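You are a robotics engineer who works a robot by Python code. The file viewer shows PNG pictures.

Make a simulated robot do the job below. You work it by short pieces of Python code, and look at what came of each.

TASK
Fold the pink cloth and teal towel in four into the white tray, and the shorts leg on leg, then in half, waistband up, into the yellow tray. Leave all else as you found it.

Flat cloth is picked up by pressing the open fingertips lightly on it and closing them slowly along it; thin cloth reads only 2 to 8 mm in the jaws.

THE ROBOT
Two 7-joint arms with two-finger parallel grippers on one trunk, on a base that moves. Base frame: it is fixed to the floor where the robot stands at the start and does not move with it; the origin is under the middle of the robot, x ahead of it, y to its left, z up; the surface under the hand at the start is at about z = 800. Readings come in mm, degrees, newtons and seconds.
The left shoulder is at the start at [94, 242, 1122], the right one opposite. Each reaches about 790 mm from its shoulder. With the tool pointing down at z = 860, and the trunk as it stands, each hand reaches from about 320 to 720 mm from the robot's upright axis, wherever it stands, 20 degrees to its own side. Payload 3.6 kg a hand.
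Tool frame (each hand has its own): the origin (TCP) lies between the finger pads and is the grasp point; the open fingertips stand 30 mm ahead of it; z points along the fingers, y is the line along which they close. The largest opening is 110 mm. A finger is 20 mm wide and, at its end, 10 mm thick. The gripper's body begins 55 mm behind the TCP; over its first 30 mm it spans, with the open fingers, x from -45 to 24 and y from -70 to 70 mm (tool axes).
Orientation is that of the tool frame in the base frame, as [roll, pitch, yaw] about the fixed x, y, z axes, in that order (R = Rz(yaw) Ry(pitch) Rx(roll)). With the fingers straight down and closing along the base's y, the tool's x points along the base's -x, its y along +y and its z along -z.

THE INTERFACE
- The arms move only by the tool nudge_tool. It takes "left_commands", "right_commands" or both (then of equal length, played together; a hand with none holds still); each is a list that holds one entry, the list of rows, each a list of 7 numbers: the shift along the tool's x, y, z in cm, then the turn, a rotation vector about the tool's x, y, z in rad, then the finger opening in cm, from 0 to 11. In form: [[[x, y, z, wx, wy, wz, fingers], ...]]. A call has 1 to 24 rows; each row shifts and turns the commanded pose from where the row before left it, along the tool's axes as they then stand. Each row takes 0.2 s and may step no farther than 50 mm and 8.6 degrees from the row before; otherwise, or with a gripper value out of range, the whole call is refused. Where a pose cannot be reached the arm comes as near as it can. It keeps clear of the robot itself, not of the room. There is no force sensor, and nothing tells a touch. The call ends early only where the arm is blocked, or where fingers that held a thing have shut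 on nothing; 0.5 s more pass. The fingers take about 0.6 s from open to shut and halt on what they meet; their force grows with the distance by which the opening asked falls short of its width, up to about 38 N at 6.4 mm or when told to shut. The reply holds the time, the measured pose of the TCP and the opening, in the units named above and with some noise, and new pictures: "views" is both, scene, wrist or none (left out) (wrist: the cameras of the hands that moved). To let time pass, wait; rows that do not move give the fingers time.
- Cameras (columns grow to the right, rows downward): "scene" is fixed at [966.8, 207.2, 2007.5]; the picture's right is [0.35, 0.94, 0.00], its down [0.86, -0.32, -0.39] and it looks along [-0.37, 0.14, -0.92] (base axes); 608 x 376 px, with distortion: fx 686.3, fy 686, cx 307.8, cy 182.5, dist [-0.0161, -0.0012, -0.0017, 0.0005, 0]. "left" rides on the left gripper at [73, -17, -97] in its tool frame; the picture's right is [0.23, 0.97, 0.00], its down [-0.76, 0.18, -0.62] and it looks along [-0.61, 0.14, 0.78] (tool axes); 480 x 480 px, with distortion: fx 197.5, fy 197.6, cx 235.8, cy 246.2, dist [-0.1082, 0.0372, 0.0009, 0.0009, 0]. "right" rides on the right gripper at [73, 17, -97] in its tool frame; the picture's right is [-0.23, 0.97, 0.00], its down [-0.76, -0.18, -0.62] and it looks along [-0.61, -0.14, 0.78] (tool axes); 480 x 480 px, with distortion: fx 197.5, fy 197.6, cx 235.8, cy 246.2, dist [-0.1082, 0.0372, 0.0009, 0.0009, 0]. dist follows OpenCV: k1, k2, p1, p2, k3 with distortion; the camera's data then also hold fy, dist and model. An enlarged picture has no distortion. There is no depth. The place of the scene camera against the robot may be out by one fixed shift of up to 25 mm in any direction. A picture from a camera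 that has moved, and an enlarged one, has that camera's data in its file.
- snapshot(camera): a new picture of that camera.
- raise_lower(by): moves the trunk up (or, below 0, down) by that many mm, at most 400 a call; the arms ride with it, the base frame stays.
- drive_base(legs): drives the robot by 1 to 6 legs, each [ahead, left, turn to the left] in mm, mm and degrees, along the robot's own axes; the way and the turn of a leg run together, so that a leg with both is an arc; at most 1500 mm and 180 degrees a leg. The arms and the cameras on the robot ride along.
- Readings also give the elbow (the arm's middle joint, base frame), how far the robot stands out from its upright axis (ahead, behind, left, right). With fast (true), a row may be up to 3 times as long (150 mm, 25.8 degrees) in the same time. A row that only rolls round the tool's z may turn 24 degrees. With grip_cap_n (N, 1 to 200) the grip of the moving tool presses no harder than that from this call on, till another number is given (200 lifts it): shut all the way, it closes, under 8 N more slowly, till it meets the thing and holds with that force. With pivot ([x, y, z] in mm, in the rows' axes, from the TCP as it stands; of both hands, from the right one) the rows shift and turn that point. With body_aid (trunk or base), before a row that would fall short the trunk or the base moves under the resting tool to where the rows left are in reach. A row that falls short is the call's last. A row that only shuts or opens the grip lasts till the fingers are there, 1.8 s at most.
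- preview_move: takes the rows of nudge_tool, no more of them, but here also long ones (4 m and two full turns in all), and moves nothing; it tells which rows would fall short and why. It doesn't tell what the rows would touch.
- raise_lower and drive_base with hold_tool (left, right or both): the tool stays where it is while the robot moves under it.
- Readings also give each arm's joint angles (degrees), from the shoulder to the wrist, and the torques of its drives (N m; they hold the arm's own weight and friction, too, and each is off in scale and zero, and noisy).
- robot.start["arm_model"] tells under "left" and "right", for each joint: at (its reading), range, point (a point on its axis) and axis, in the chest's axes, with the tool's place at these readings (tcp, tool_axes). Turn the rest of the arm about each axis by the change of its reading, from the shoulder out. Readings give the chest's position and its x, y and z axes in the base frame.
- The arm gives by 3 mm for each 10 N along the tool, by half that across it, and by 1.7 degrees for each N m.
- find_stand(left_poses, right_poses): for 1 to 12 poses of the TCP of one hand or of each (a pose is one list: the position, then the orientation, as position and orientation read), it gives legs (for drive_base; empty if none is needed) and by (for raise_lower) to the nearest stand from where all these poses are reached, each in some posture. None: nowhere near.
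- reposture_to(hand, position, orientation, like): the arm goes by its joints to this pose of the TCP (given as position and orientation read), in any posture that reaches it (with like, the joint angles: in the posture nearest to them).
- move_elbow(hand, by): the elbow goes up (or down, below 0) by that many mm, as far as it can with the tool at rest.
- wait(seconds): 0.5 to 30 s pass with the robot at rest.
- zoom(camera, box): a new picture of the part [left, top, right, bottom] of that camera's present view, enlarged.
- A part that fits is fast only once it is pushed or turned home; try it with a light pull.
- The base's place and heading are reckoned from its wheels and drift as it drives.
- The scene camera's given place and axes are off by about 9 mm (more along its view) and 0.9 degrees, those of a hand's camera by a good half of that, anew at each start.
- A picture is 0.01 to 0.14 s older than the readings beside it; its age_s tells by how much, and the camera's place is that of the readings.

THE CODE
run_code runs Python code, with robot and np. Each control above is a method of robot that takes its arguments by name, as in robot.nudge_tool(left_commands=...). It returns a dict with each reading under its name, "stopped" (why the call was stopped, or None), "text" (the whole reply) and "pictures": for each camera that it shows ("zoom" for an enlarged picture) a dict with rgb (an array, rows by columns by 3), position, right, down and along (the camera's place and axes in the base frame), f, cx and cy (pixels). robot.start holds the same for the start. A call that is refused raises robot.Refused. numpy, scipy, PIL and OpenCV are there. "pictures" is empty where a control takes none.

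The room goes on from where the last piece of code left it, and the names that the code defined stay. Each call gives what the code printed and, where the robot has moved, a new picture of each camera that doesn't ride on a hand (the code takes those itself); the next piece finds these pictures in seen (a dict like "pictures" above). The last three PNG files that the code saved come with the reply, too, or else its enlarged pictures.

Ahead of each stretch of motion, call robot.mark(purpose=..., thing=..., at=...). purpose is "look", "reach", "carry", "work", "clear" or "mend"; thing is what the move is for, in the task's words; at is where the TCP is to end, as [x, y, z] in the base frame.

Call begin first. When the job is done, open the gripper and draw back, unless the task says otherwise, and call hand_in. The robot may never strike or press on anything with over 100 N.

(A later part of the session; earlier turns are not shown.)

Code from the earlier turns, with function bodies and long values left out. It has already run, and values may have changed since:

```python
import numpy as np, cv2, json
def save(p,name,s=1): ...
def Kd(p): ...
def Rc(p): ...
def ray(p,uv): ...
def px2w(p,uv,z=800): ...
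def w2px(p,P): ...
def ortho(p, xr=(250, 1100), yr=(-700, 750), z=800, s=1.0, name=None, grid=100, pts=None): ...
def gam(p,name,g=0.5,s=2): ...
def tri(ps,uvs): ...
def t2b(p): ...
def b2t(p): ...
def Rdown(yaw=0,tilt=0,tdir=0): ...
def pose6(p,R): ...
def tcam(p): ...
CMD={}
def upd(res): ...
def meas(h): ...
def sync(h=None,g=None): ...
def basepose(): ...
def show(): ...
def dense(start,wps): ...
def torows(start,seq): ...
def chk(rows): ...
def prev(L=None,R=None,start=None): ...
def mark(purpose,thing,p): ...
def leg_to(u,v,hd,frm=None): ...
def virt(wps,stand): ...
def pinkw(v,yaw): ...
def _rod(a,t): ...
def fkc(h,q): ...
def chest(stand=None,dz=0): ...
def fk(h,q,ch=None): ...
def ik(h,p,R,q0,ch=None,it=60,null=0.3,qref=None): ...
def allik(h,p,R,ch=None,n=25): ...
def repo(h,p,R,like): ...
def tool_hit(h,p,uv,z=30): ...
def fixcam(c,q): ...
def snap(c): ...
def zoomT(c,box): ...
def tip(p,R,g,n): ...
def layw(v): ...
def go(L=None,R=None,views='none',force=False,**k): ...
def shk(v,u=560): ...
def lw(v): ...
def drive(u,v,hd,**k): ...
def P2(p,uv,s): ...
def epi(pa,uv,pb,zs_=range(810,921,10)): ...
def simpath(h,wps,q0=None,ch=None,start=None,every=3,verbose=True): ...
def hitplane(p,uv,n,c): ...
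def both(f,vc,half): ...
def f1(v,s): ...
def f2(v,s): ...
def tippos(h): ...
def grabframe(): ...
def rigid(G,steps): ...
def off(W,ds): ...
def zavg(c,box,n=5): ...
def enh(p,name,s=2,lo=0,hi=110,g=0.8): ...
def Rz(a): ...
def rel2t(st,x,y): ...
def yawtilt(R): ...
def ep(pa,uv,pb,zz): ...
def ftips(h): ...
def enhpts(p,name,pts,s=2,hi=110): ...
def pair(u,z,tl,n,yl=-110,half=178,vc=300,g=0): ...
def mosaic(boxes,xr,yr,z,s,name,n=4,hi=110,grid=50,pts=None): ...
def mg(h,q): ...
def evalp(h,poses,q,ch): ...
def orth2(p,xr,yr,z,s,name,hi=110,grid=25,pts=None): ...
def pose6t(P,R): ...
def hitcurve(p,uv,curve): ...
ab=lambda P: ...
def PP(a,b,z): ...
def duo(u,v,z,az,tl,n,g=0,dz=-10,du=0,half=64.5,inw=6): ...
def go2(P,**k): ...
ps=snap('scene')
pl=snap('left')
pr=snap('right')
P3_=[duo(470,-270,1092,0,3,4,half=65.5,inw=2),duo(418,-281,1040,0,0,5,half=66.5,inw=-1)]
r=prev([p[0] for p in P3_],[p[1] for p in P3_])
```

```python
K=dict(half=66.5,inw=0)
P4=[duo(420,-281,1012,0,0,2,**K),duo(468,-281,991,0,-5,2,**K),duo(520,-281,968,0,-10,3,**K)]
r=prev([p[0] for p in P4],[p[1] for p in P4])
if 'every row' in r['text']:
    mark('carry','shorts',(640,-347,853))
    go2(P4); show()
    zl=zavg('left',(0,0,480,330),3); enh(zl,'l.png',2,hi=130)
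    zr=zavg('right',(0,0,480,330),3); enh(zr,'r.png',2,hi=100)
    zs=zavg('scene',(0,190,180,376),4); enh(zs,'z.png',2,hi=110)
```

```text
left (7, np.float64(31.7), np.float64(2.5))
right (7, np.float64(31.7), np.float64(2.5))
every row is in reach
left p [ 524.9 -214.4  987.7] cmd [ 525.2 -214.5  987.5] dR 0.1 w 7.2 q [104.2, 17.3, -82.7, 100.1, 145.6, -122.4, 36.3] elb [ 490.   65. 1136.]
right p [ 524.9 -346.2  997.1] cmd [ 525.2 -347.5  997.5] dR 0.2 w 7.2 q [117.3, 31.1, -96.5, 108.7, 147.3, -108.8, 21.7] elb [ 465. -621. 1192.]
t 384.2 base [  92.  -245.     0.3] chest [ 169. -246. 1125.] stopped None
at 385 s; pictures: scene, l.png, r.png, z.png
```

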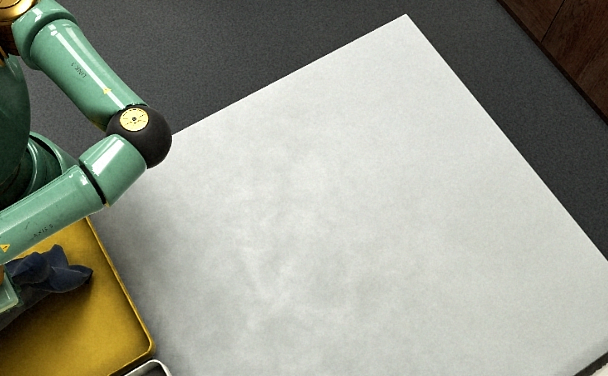

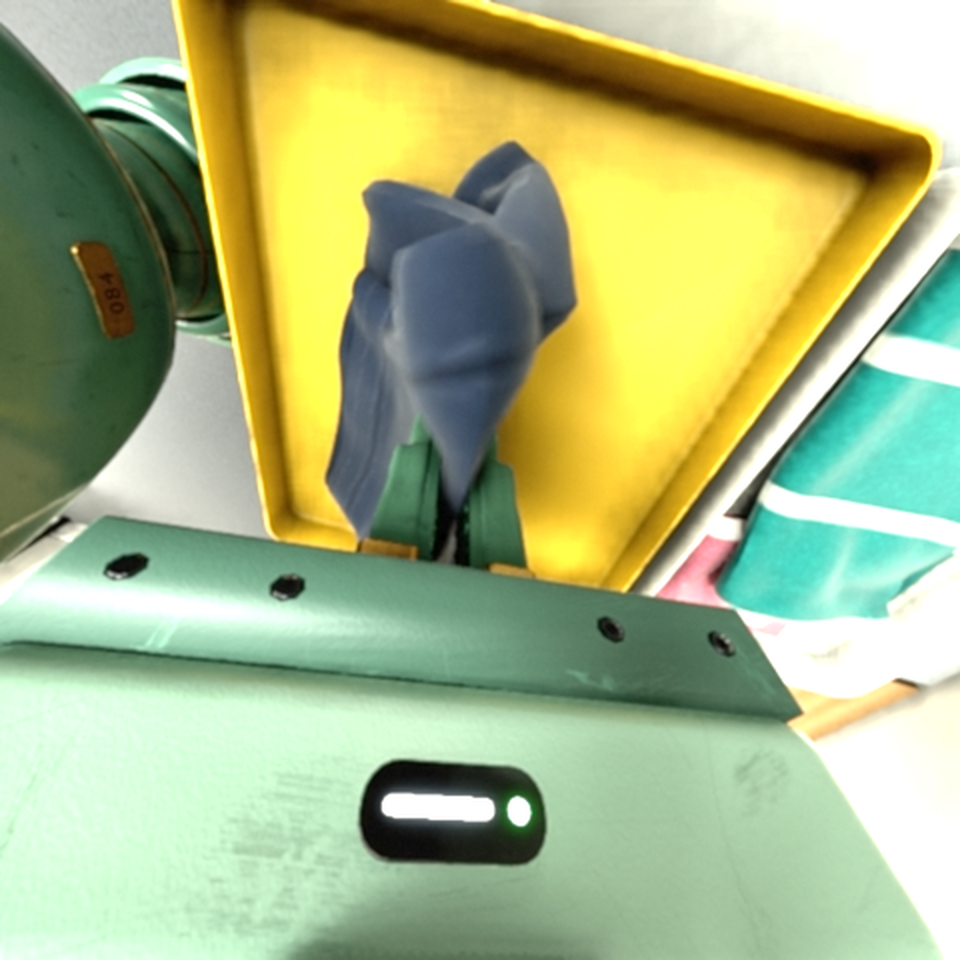

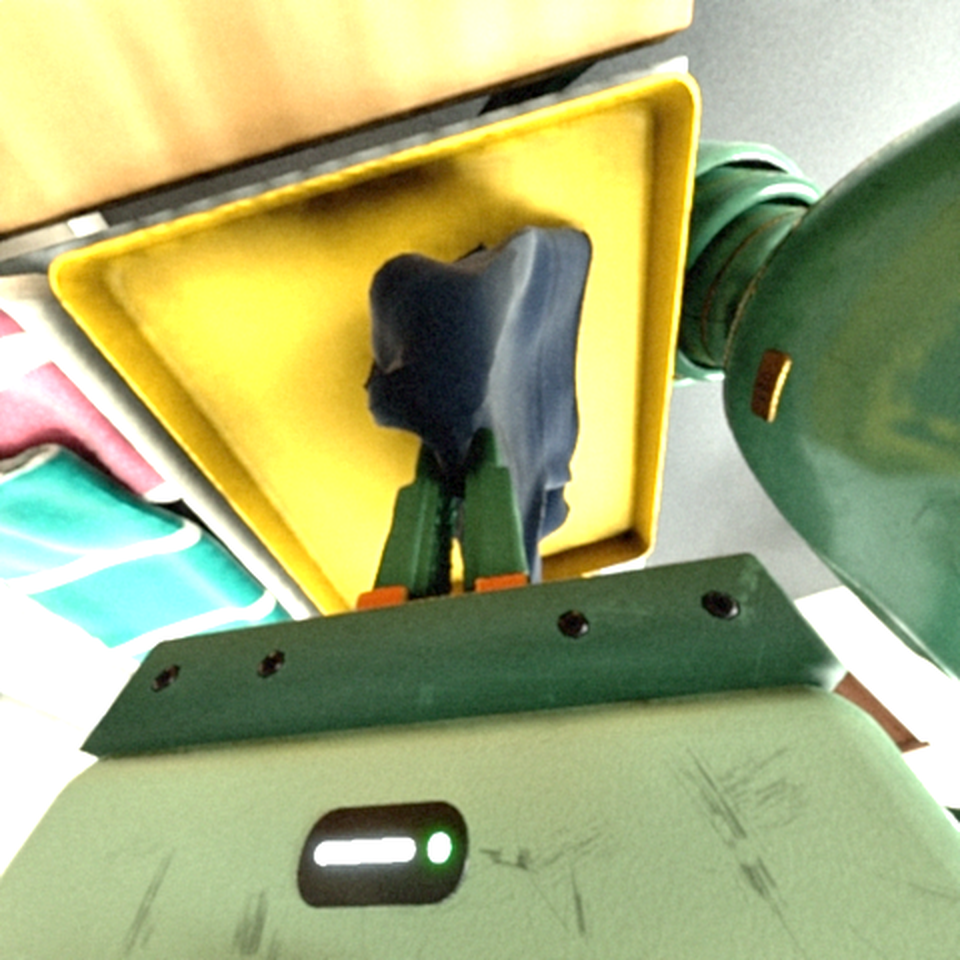

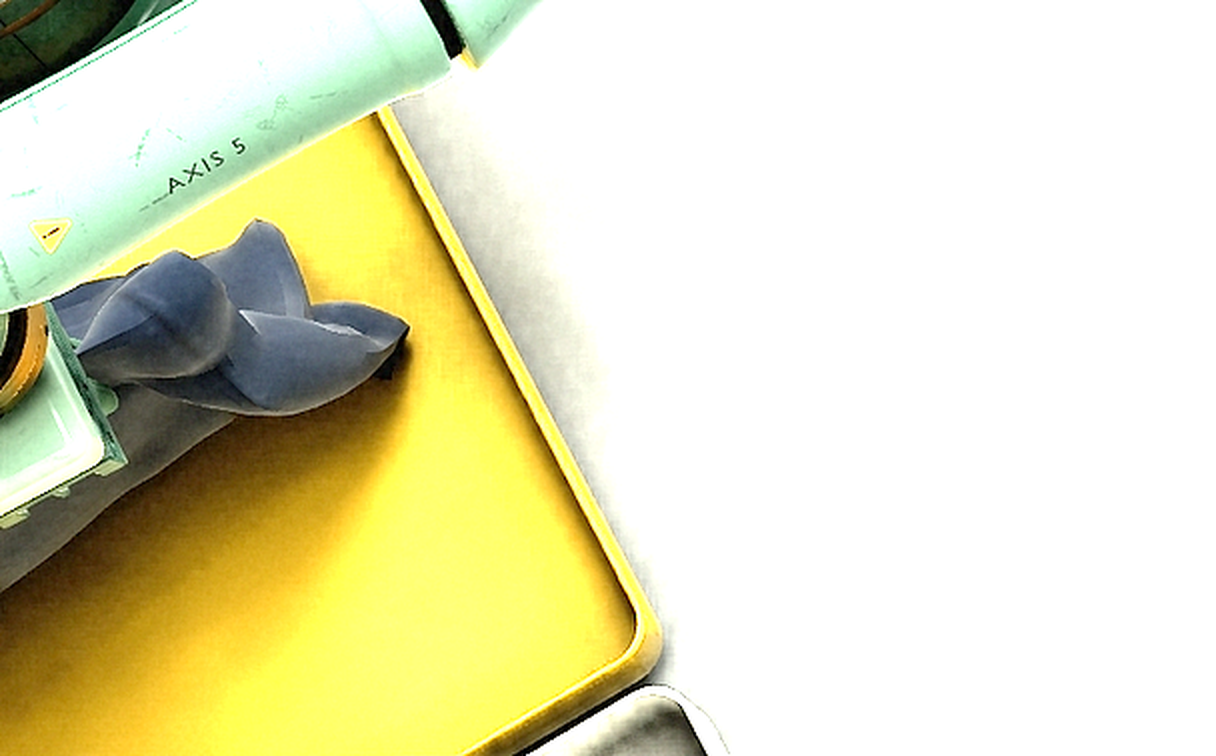

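```python
zl=zavg('left',(150,40,330,220),6); enh(zl,'l.png',2,hi=120)
zr=zavg('right',(150,80,330,260),6); enh(zr,'r.png',2,hi=70)
zs=zavg('scene',(20,235,110,305),8); enh(zs,'z.png',2,hi=80)
```

```text
at 385 s; pictures: l.png, r.png, z.png
```

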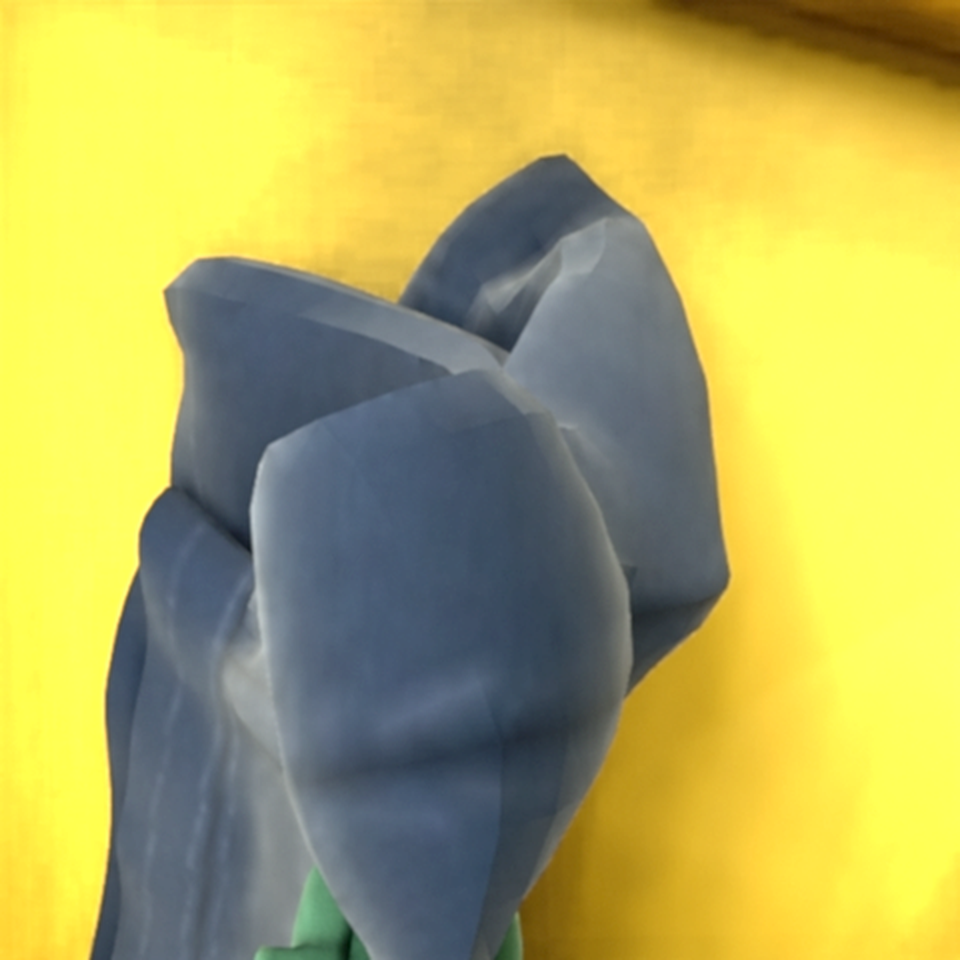

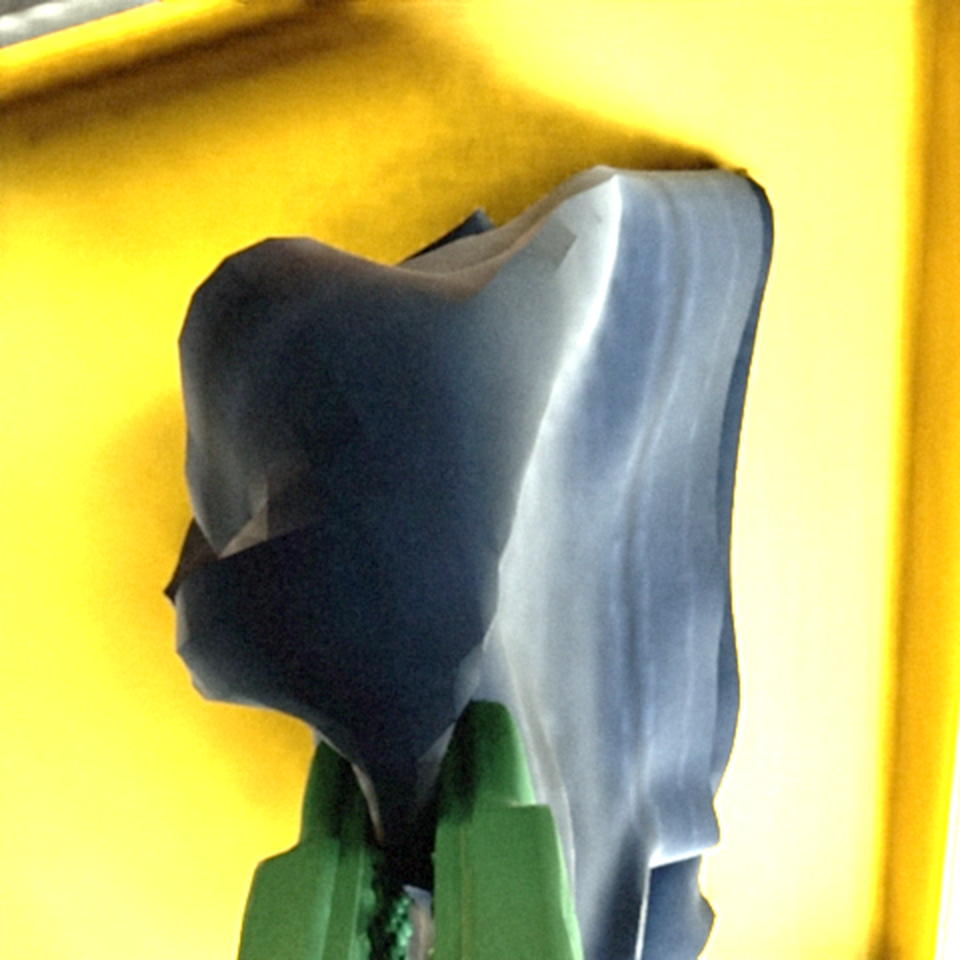

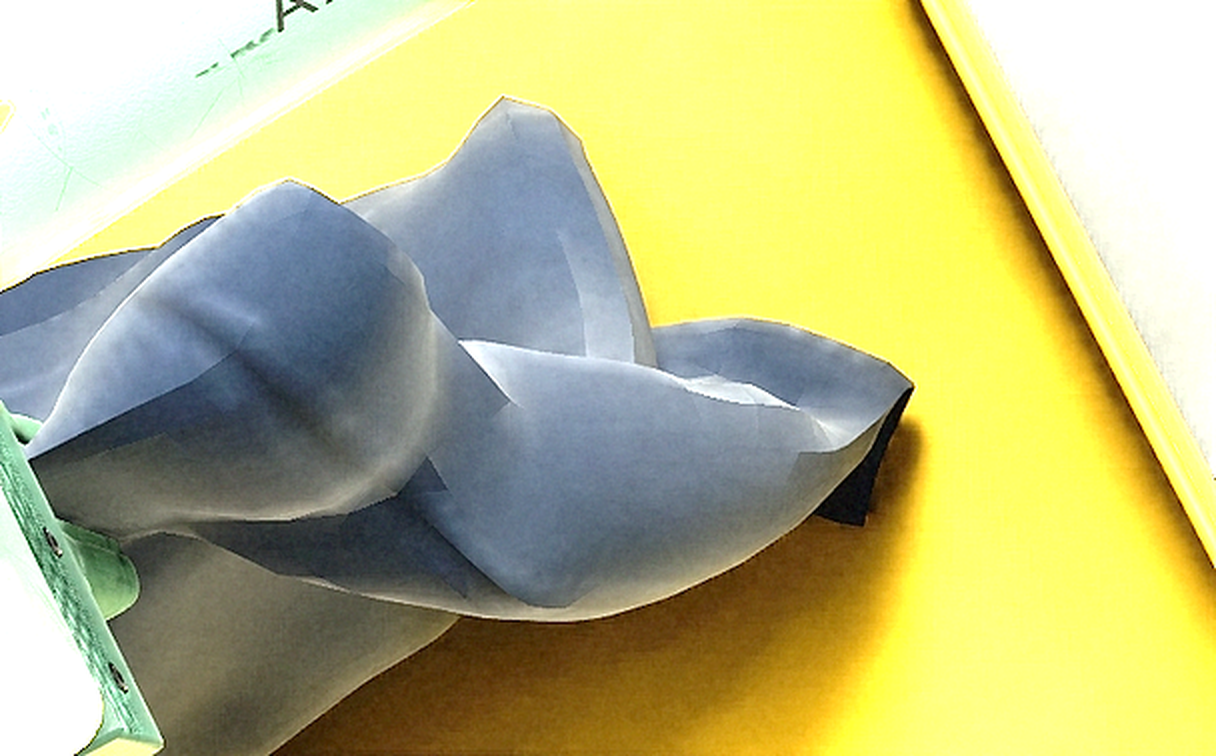

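```python
P5=[duo(578,-281,908,0,-15,4,dz=-8,du=-2,**K),duo(620,-281,858,0,-20,3,dz=-6,du=-4,**K),duo(640,-281,832,0,-23,3,dz=-3,du=-6,**K)]
r=prev([p[0] for p in P5],[p[1] for p in P5])
if 'every row' in r['text']:
    go2(P5); show()
    zl=zavg('left',(0,0,480,330),3); enh(zl,'l.png',2,hi=130)
    zr=zavg('right',(0,0,480,330),3); enh(zr,'r.png',2,hi=100)
    zs=zavg('scene',(0,190,180,376),4); enh(zs,'z.png',2,hi=110)
```

```text
left (10, np.float64(23.4), np.float64(1.7))
right (10, np.float64(24.3), np.float64(1.7))
every row is in reach
left p [ 644.9 -214.3  856.3] cmd [ 645.7 -214.5  856.6] dR 0.2 w 7.2 q [89.0, -1.4, -80.8, 43.0, 137.1, -129.8, 1.5] elb [ 490.  -37. 1056.]
right p [ 650.8 -346.4  860.2] cmd [ 651.7 -347.5  859.6] dR 0.2 w 7.2 q [96.5, 12.4, -97.7, 55.4, 146.3, -118.4, -6.6] elb [ 500. -522. 1087.]
t 387.0 base [  92.  -245.     0.3] chest [ 169. -246. 1125.] stopped None
at 387 s; pictures: scene, l.png, r.png, z.png
```

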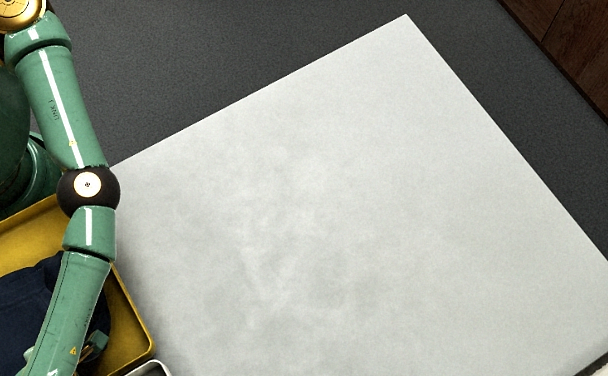

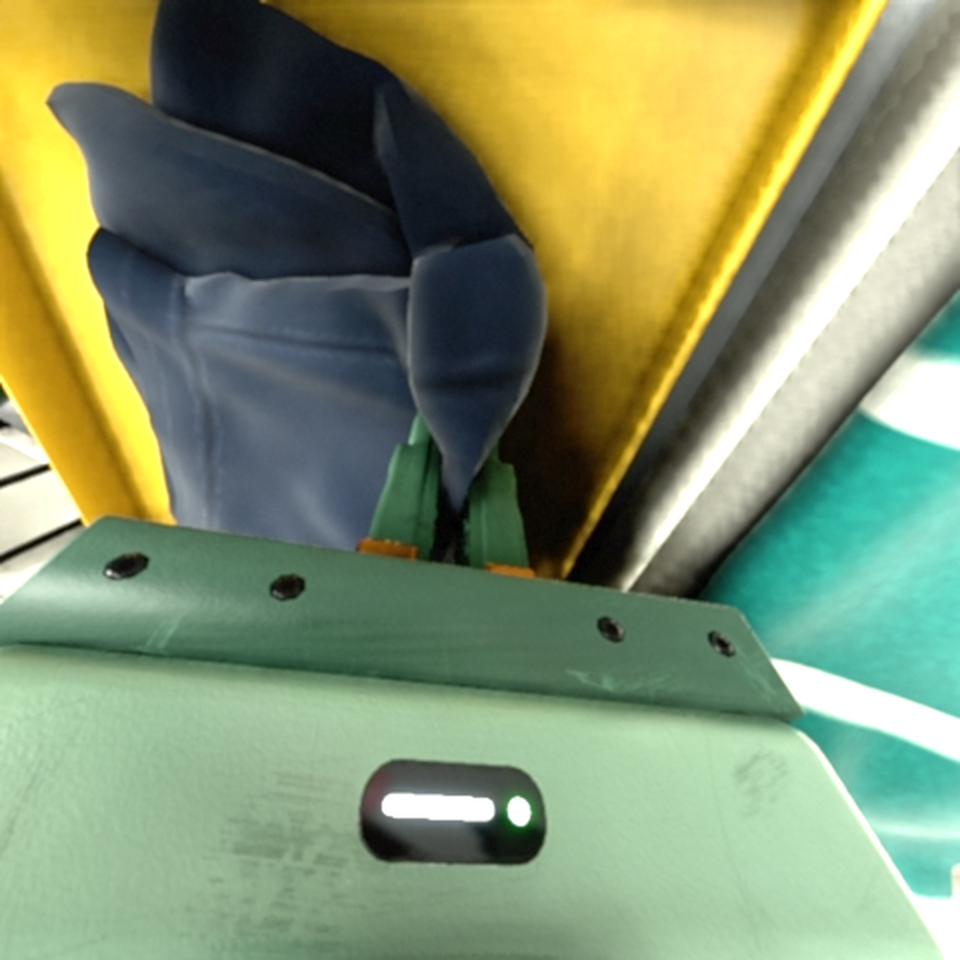

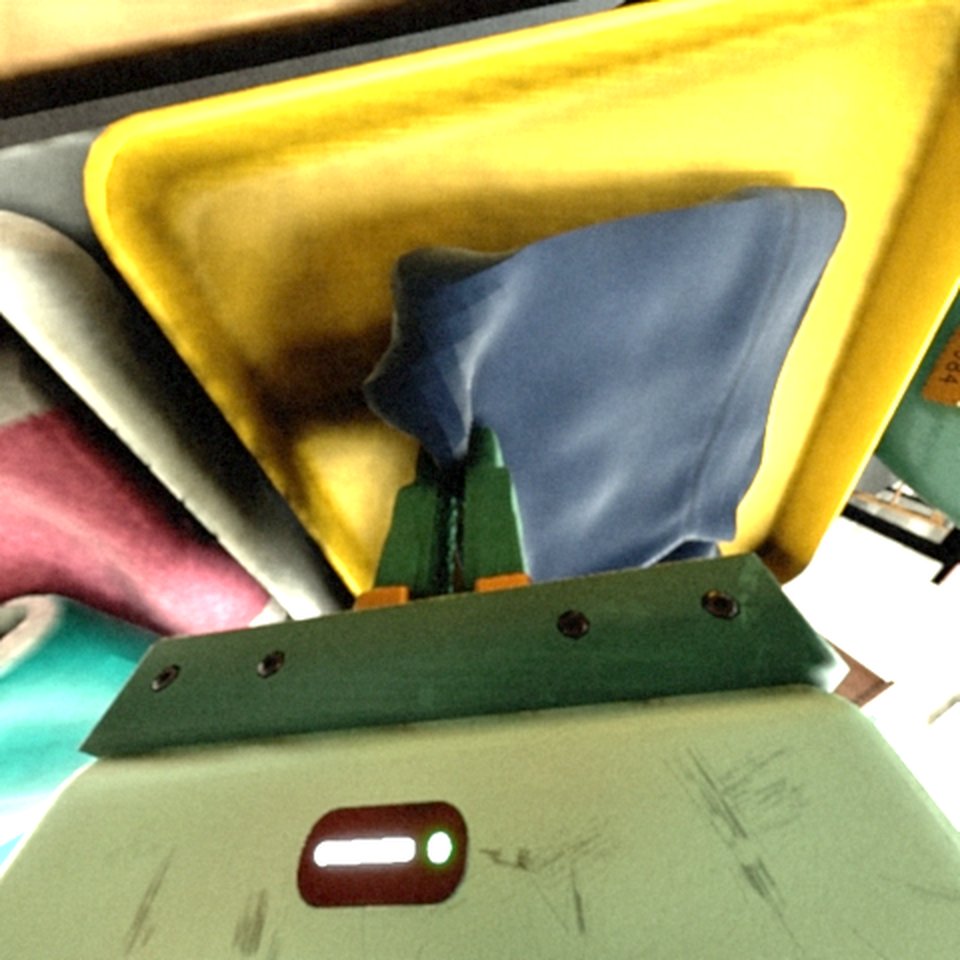

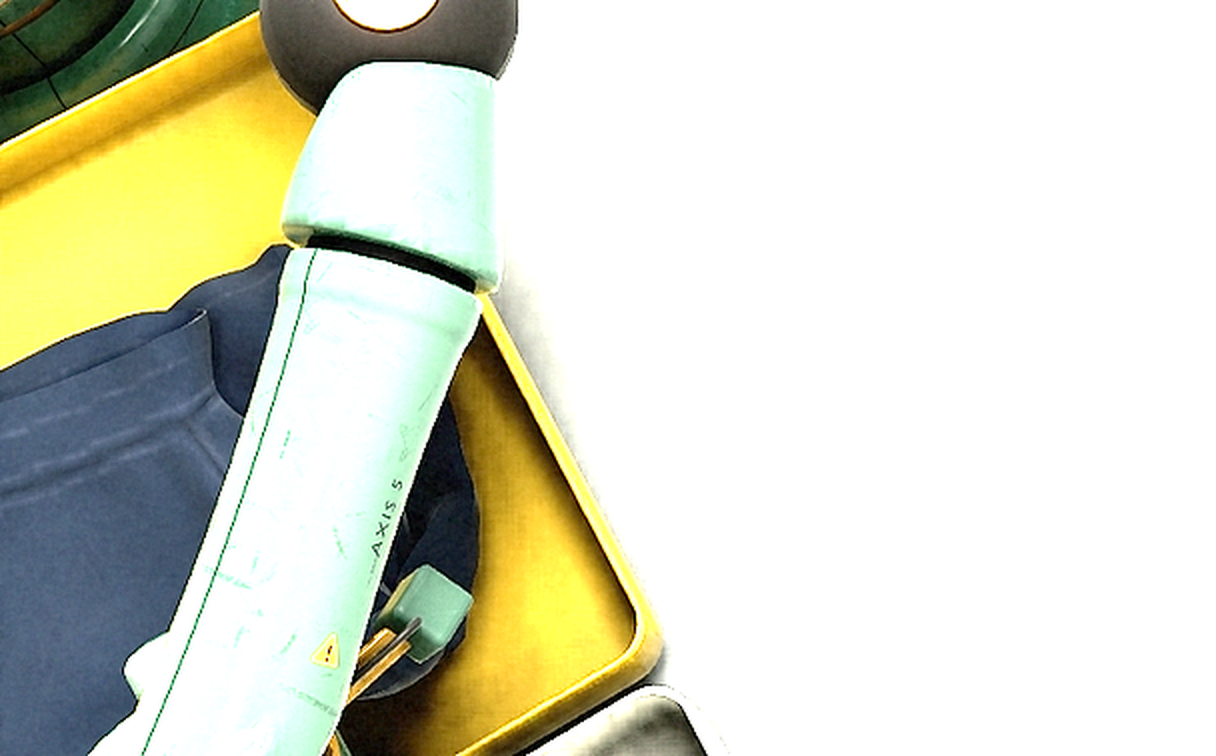

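```python
P6=[duo(641,-281,830,0,-23,2,g=30,dz=-3,du=-6,**K),duo(660,-281,878,0,-20,3,g=34,dz=-3,du=-6,**K),duo(640,-275,1010,0,0,6,g=40,dz=0,du=0,half=95,inw=4)]
r=prev([p[0] for p in P6],[p[1] for p in P6])
if 'every row' in r['text']:
    mark('clear','shorts',P6[-1][1][0])
    go2(P6); show()
    zl=zavg('left',(0,0,480,330),3); enh(zl,'l.png',2,hi=150)
    zr=zavg('right',(0,0,480,330),3); enh(zr,'r.png',2,hi=120)
    zs=zavg('scene',(0,190,180,376),4); enh(zs,'z.png',2,hi=110)
```

```text
left (11, np.float64(29.6), np.float64(3.4))
right (11, np.float64(28.6), np.float64(3.4))
every row is in reach
left p [ 639.4 -177.4 1040.4] cmd [ 640.  -177.9 1039.9] dR 0.2 w 40.3 q [106.9, 18.3, -76.9, 81.3, 139.4, -127.1, 18.7] elb [ 488.   71. 1154.]
right p [ 638.7 -371.5 1040.4] cmd [ 640.  -372.1 1039.9] dR 0.2 w 41.0 q [116.3, 29.9, -90.9, 87.9, 141.9, -114.2, 7.2] elb [ 468. -615. 1191.]
t 389.9 base [  92.  -245.     0.3] chest [ 169. -246. 1125.] stopped None
at 390 s; pictures: scene, l.png, r.png, z.png
```

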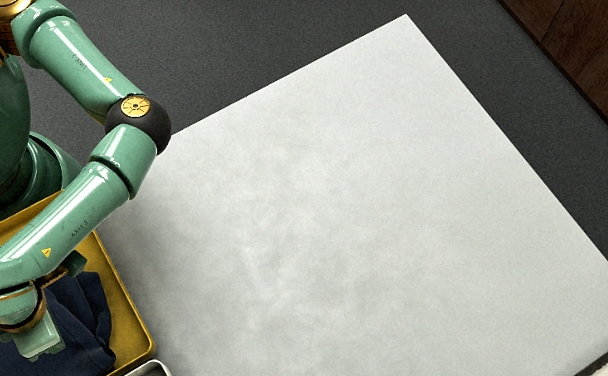

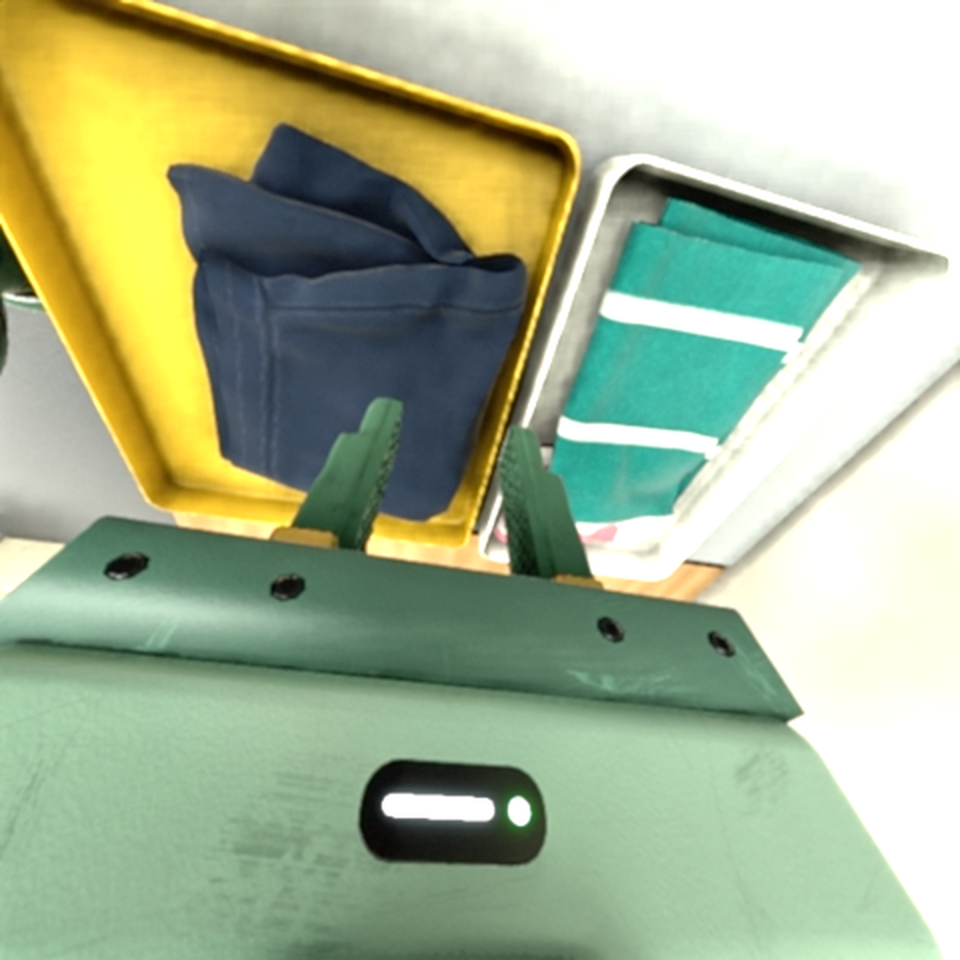

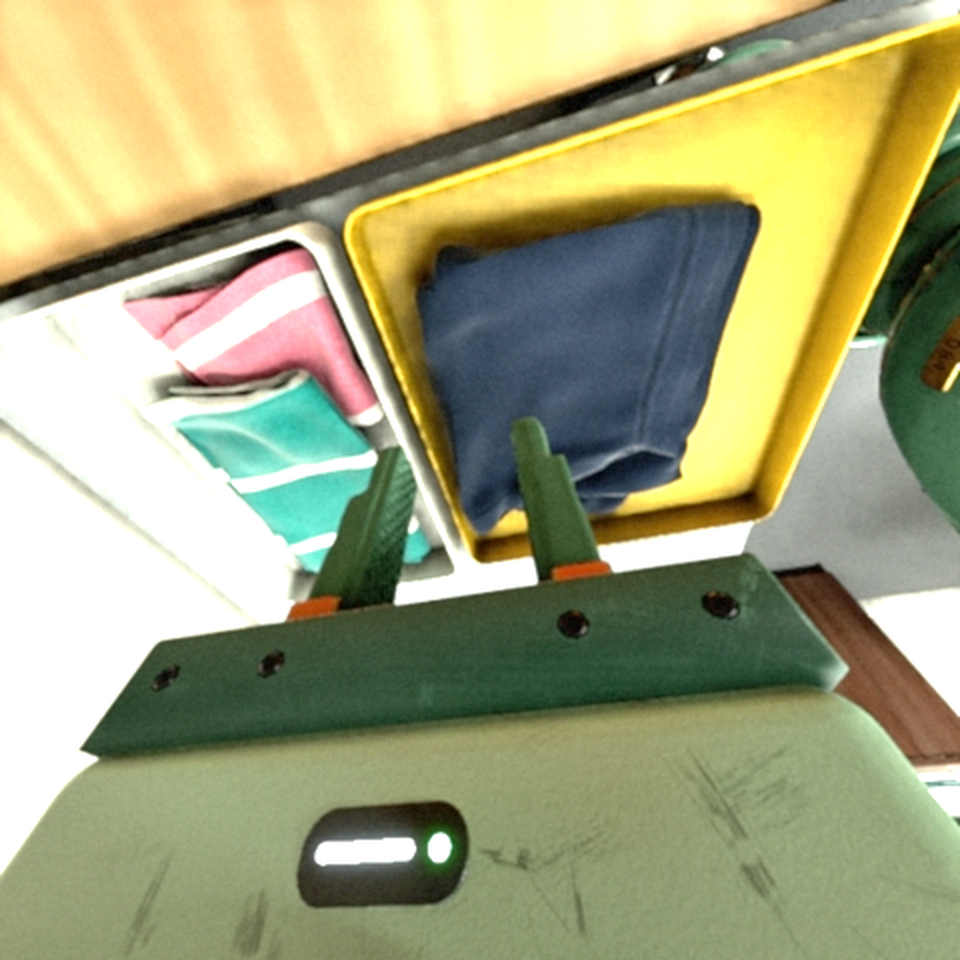

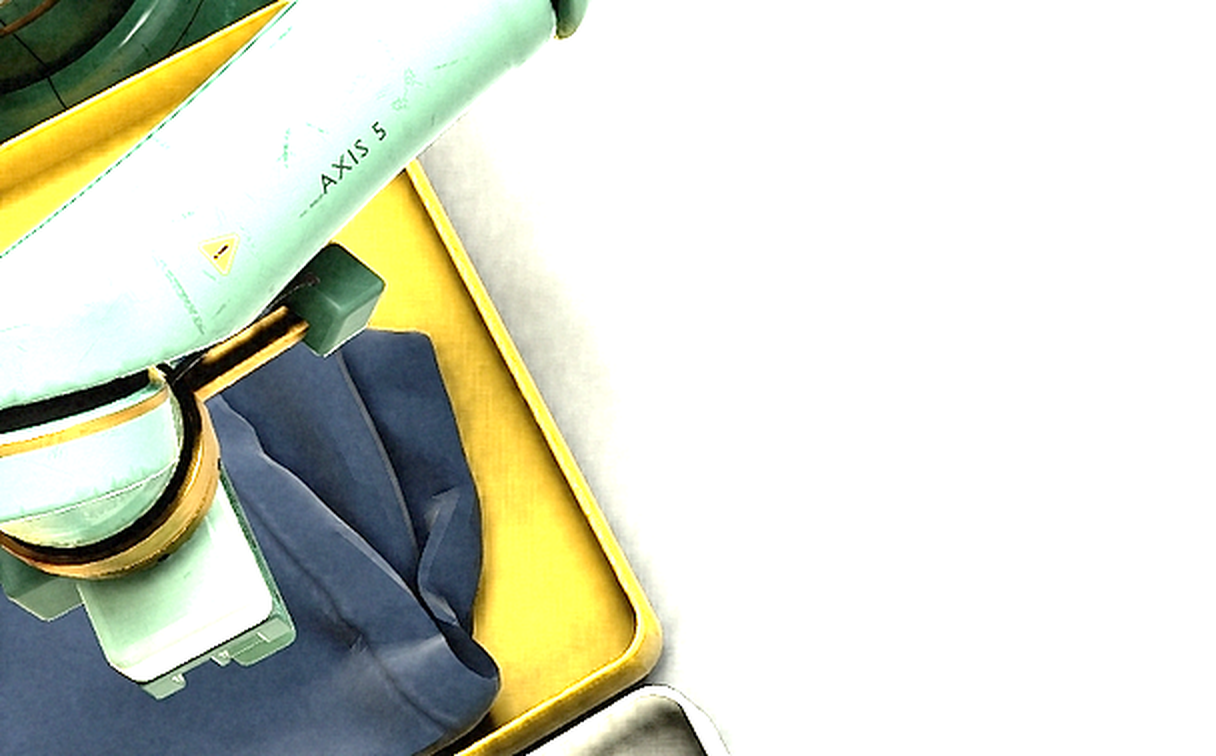

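```python
zl2=zavg('left',(50,30,310,290),6); zr2=zavg('right',(170,60,420,310),6)
orth2(zl2,(330,720),(-460,-60),812,2.4,'o1.png',hi=130,grid=50)
orth2(zr2,(330,720),(-460,-60),812,2.4,'o2.png',hi=110,grid=50)
zl3=zavg('left',(70,45,270,175),8); enh(zl3,'l.png',2,hi=110)
```

```text
at 390 s; pictures: o1.png, o2.png, l.png
```

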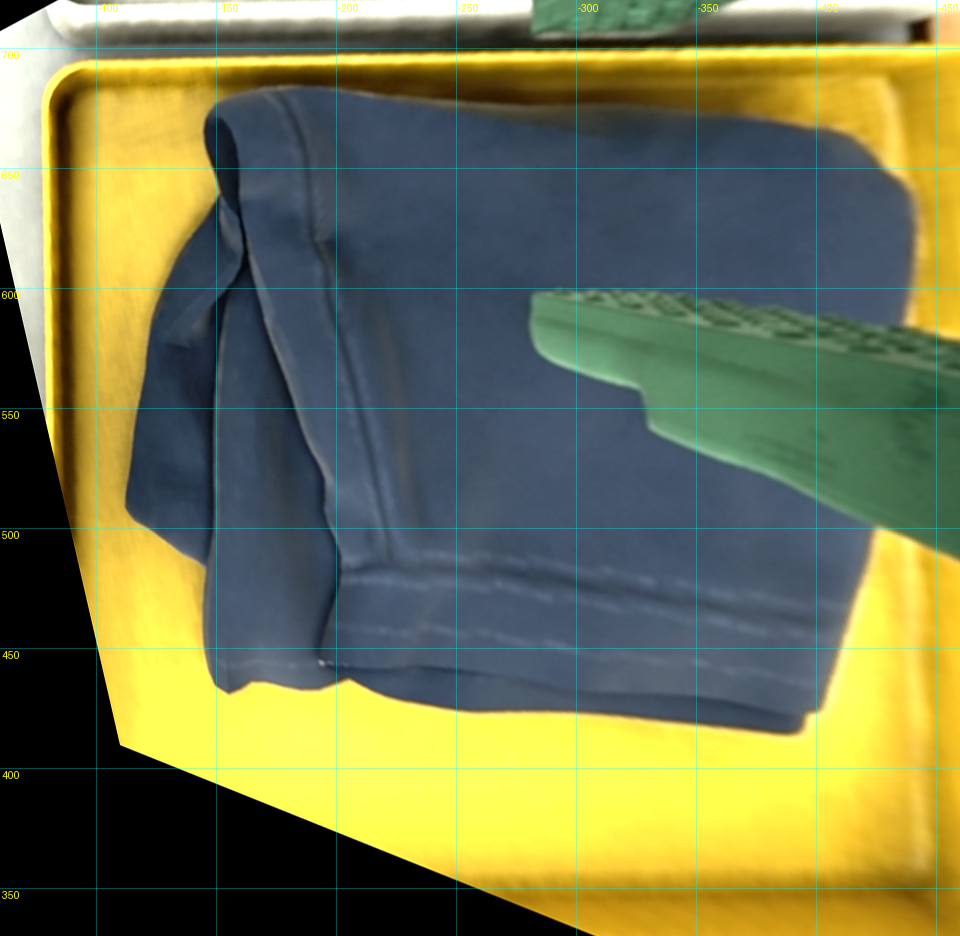

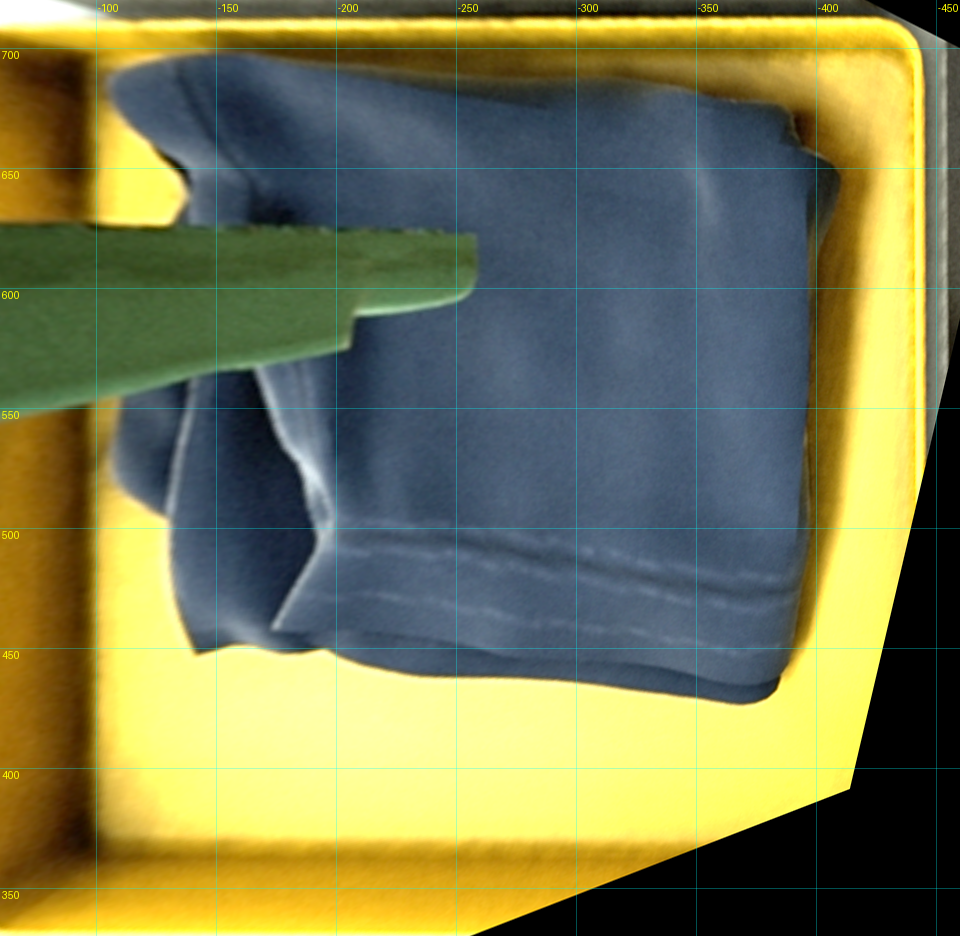

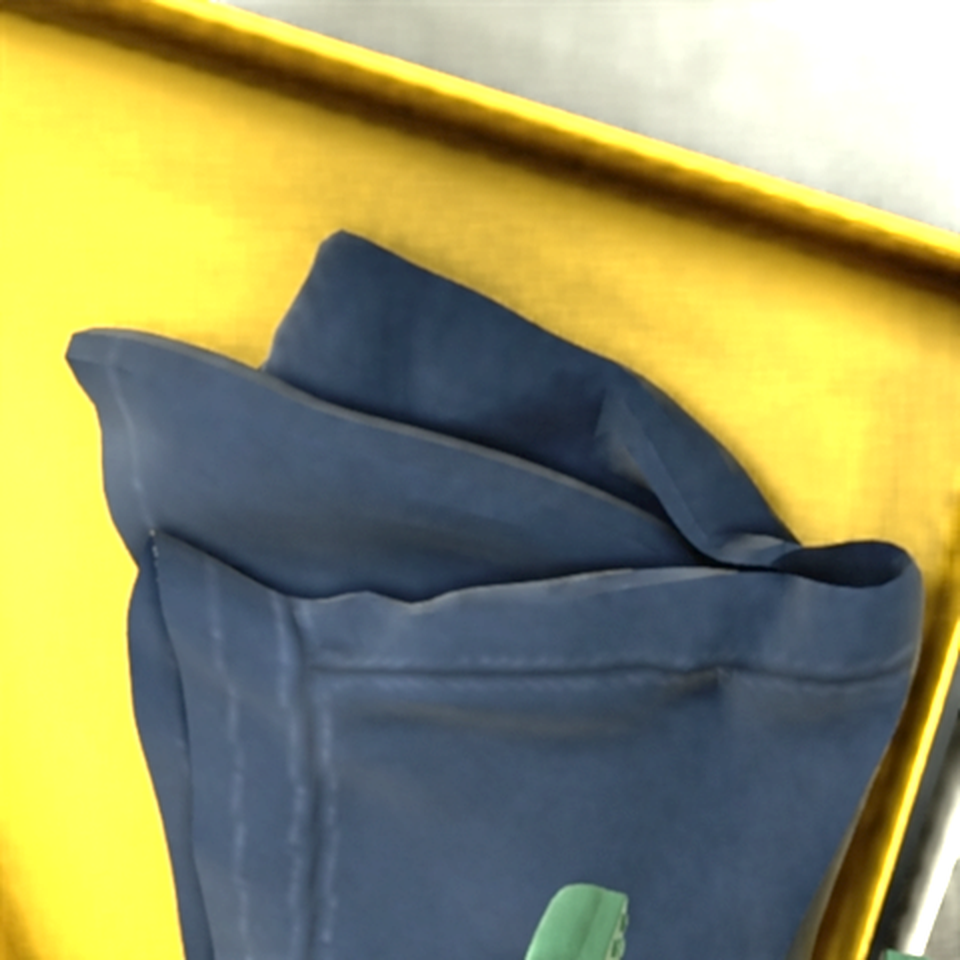

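```python
Rm=Rdown(-90,4,-90)
mark('mend','shorts',(556,-129,870))
go(L=[tip((575,-140,900),Rm,44,5),tip((556,-131,838),Rm,44,3)]); show()
zl=zavg('left',(40,20,400,320),6)
T=np.array([556,-131,804.]); FP=[T+Rm@np.array([x,y,0]) for x in(-10,10) for y in (-32,-22,22,32)]
enhpts(zl,'l.png',FP,hi=120)
zs=zavg('scene',(30,235,170,376),6); enhpts(zs,'z.png',np.r_[ftips('left')],hi=110)
```

```text
left p [ 555.1 -128.   868.2] cmd [ 556.  -128.9  867.9] dR 0.2 w 43.3 q [80.6, 34.1, -76.1, 110.2, 113.1, -114.5, 20.5] elb [ 442.  151. 1029.]
right p [ 639.8 -371.3 1040.4] cmd [ 640.  -372.1 1039.9] dR 0.2 w 41.0 q [116.1, 29.8, -90.9, 87.5, 141.8, -114.2, 7.0] elb [ 467. -614. 1192.]
t 392.0 base [  92.  -245.     0.3] chest [ 168. -246. 1126.] stopped None
at 392 s; pictures: scene, l.png, z.png
```

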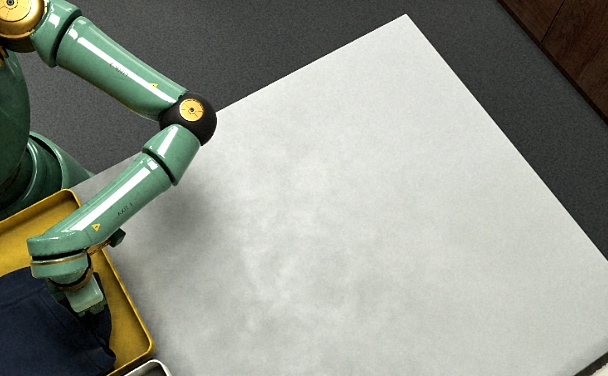

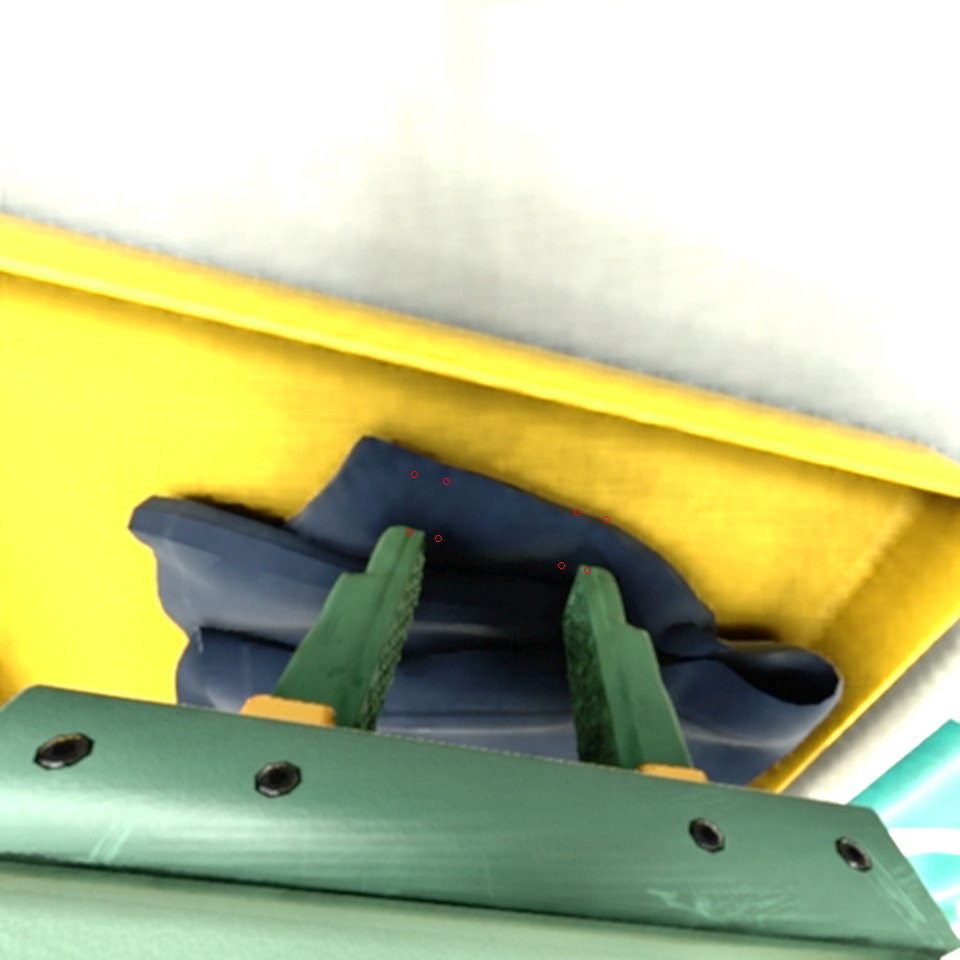

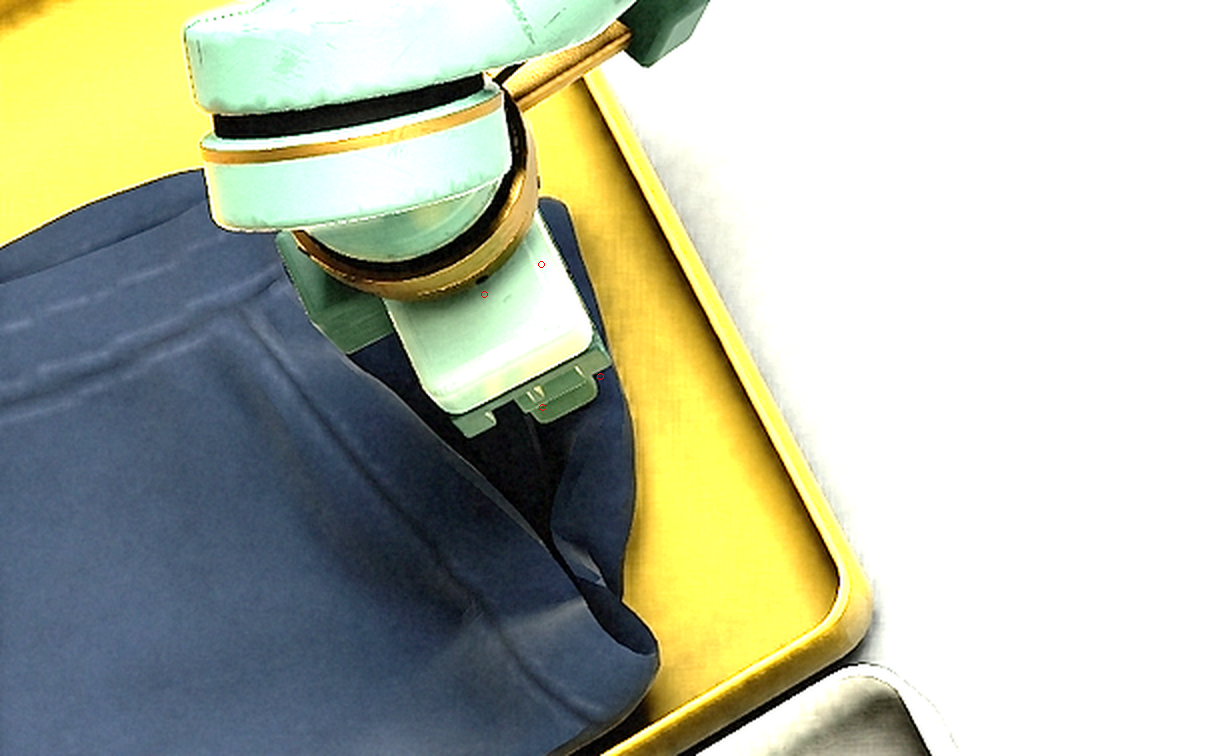

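```python
cx,cy=557,-133; zt=802.0
mark('mend','shorts',(cx,cy,830))
go(L=[tip((cx,cy,zt),Rm,44,3)])
for it in range(3):
    d=meas('left')[0]-CMD['left'][0]; print(zt,meas('left')[0].round(1),d.round(1))
    if d[2]>3.0: break
    zt-=min(3,3.8-d[2]); go(L=[tip((cx,cy,zt),Rm,44,1)])
zl=zavg('left',(60,60,400,320),4); enh(zl,'l0.png',1.6,hi=110)
go(L=[tip((cx,cy,zt),Rm,0,6)]); show()
zl=zavg('left',(60,60,400,320),4); enh(zl,'l.png',2,hi=110)
```

```text
802.0 [ 556.1 -129.9  835.8] [-0.9  1.   3.9]
left p [ 556.6 -130.3  835.1] cmd [ 557.  -130.9  831.9] dR 0.2 w 2.3 q [76.3, 33.0, -76.6, 108.0, 106.9, -111.9, 17.4] elb [ 436.  146. 1009.]
right p [ 639.5 -371.6 1040.5] cmd [ 640.  -372.1 1039.9] dR 0.2 w 41.0 q [116.1, 29.8, -91.0, 87.5, 141.8, -114.2, 7.0] elb [ 468. -614. 1192.]
t 395.7 base [  92.1 -245.     0.3] chest [ 168. -246. 1126.] stopped None
at 396 s; pictures: scene, l0.png, l.png
```

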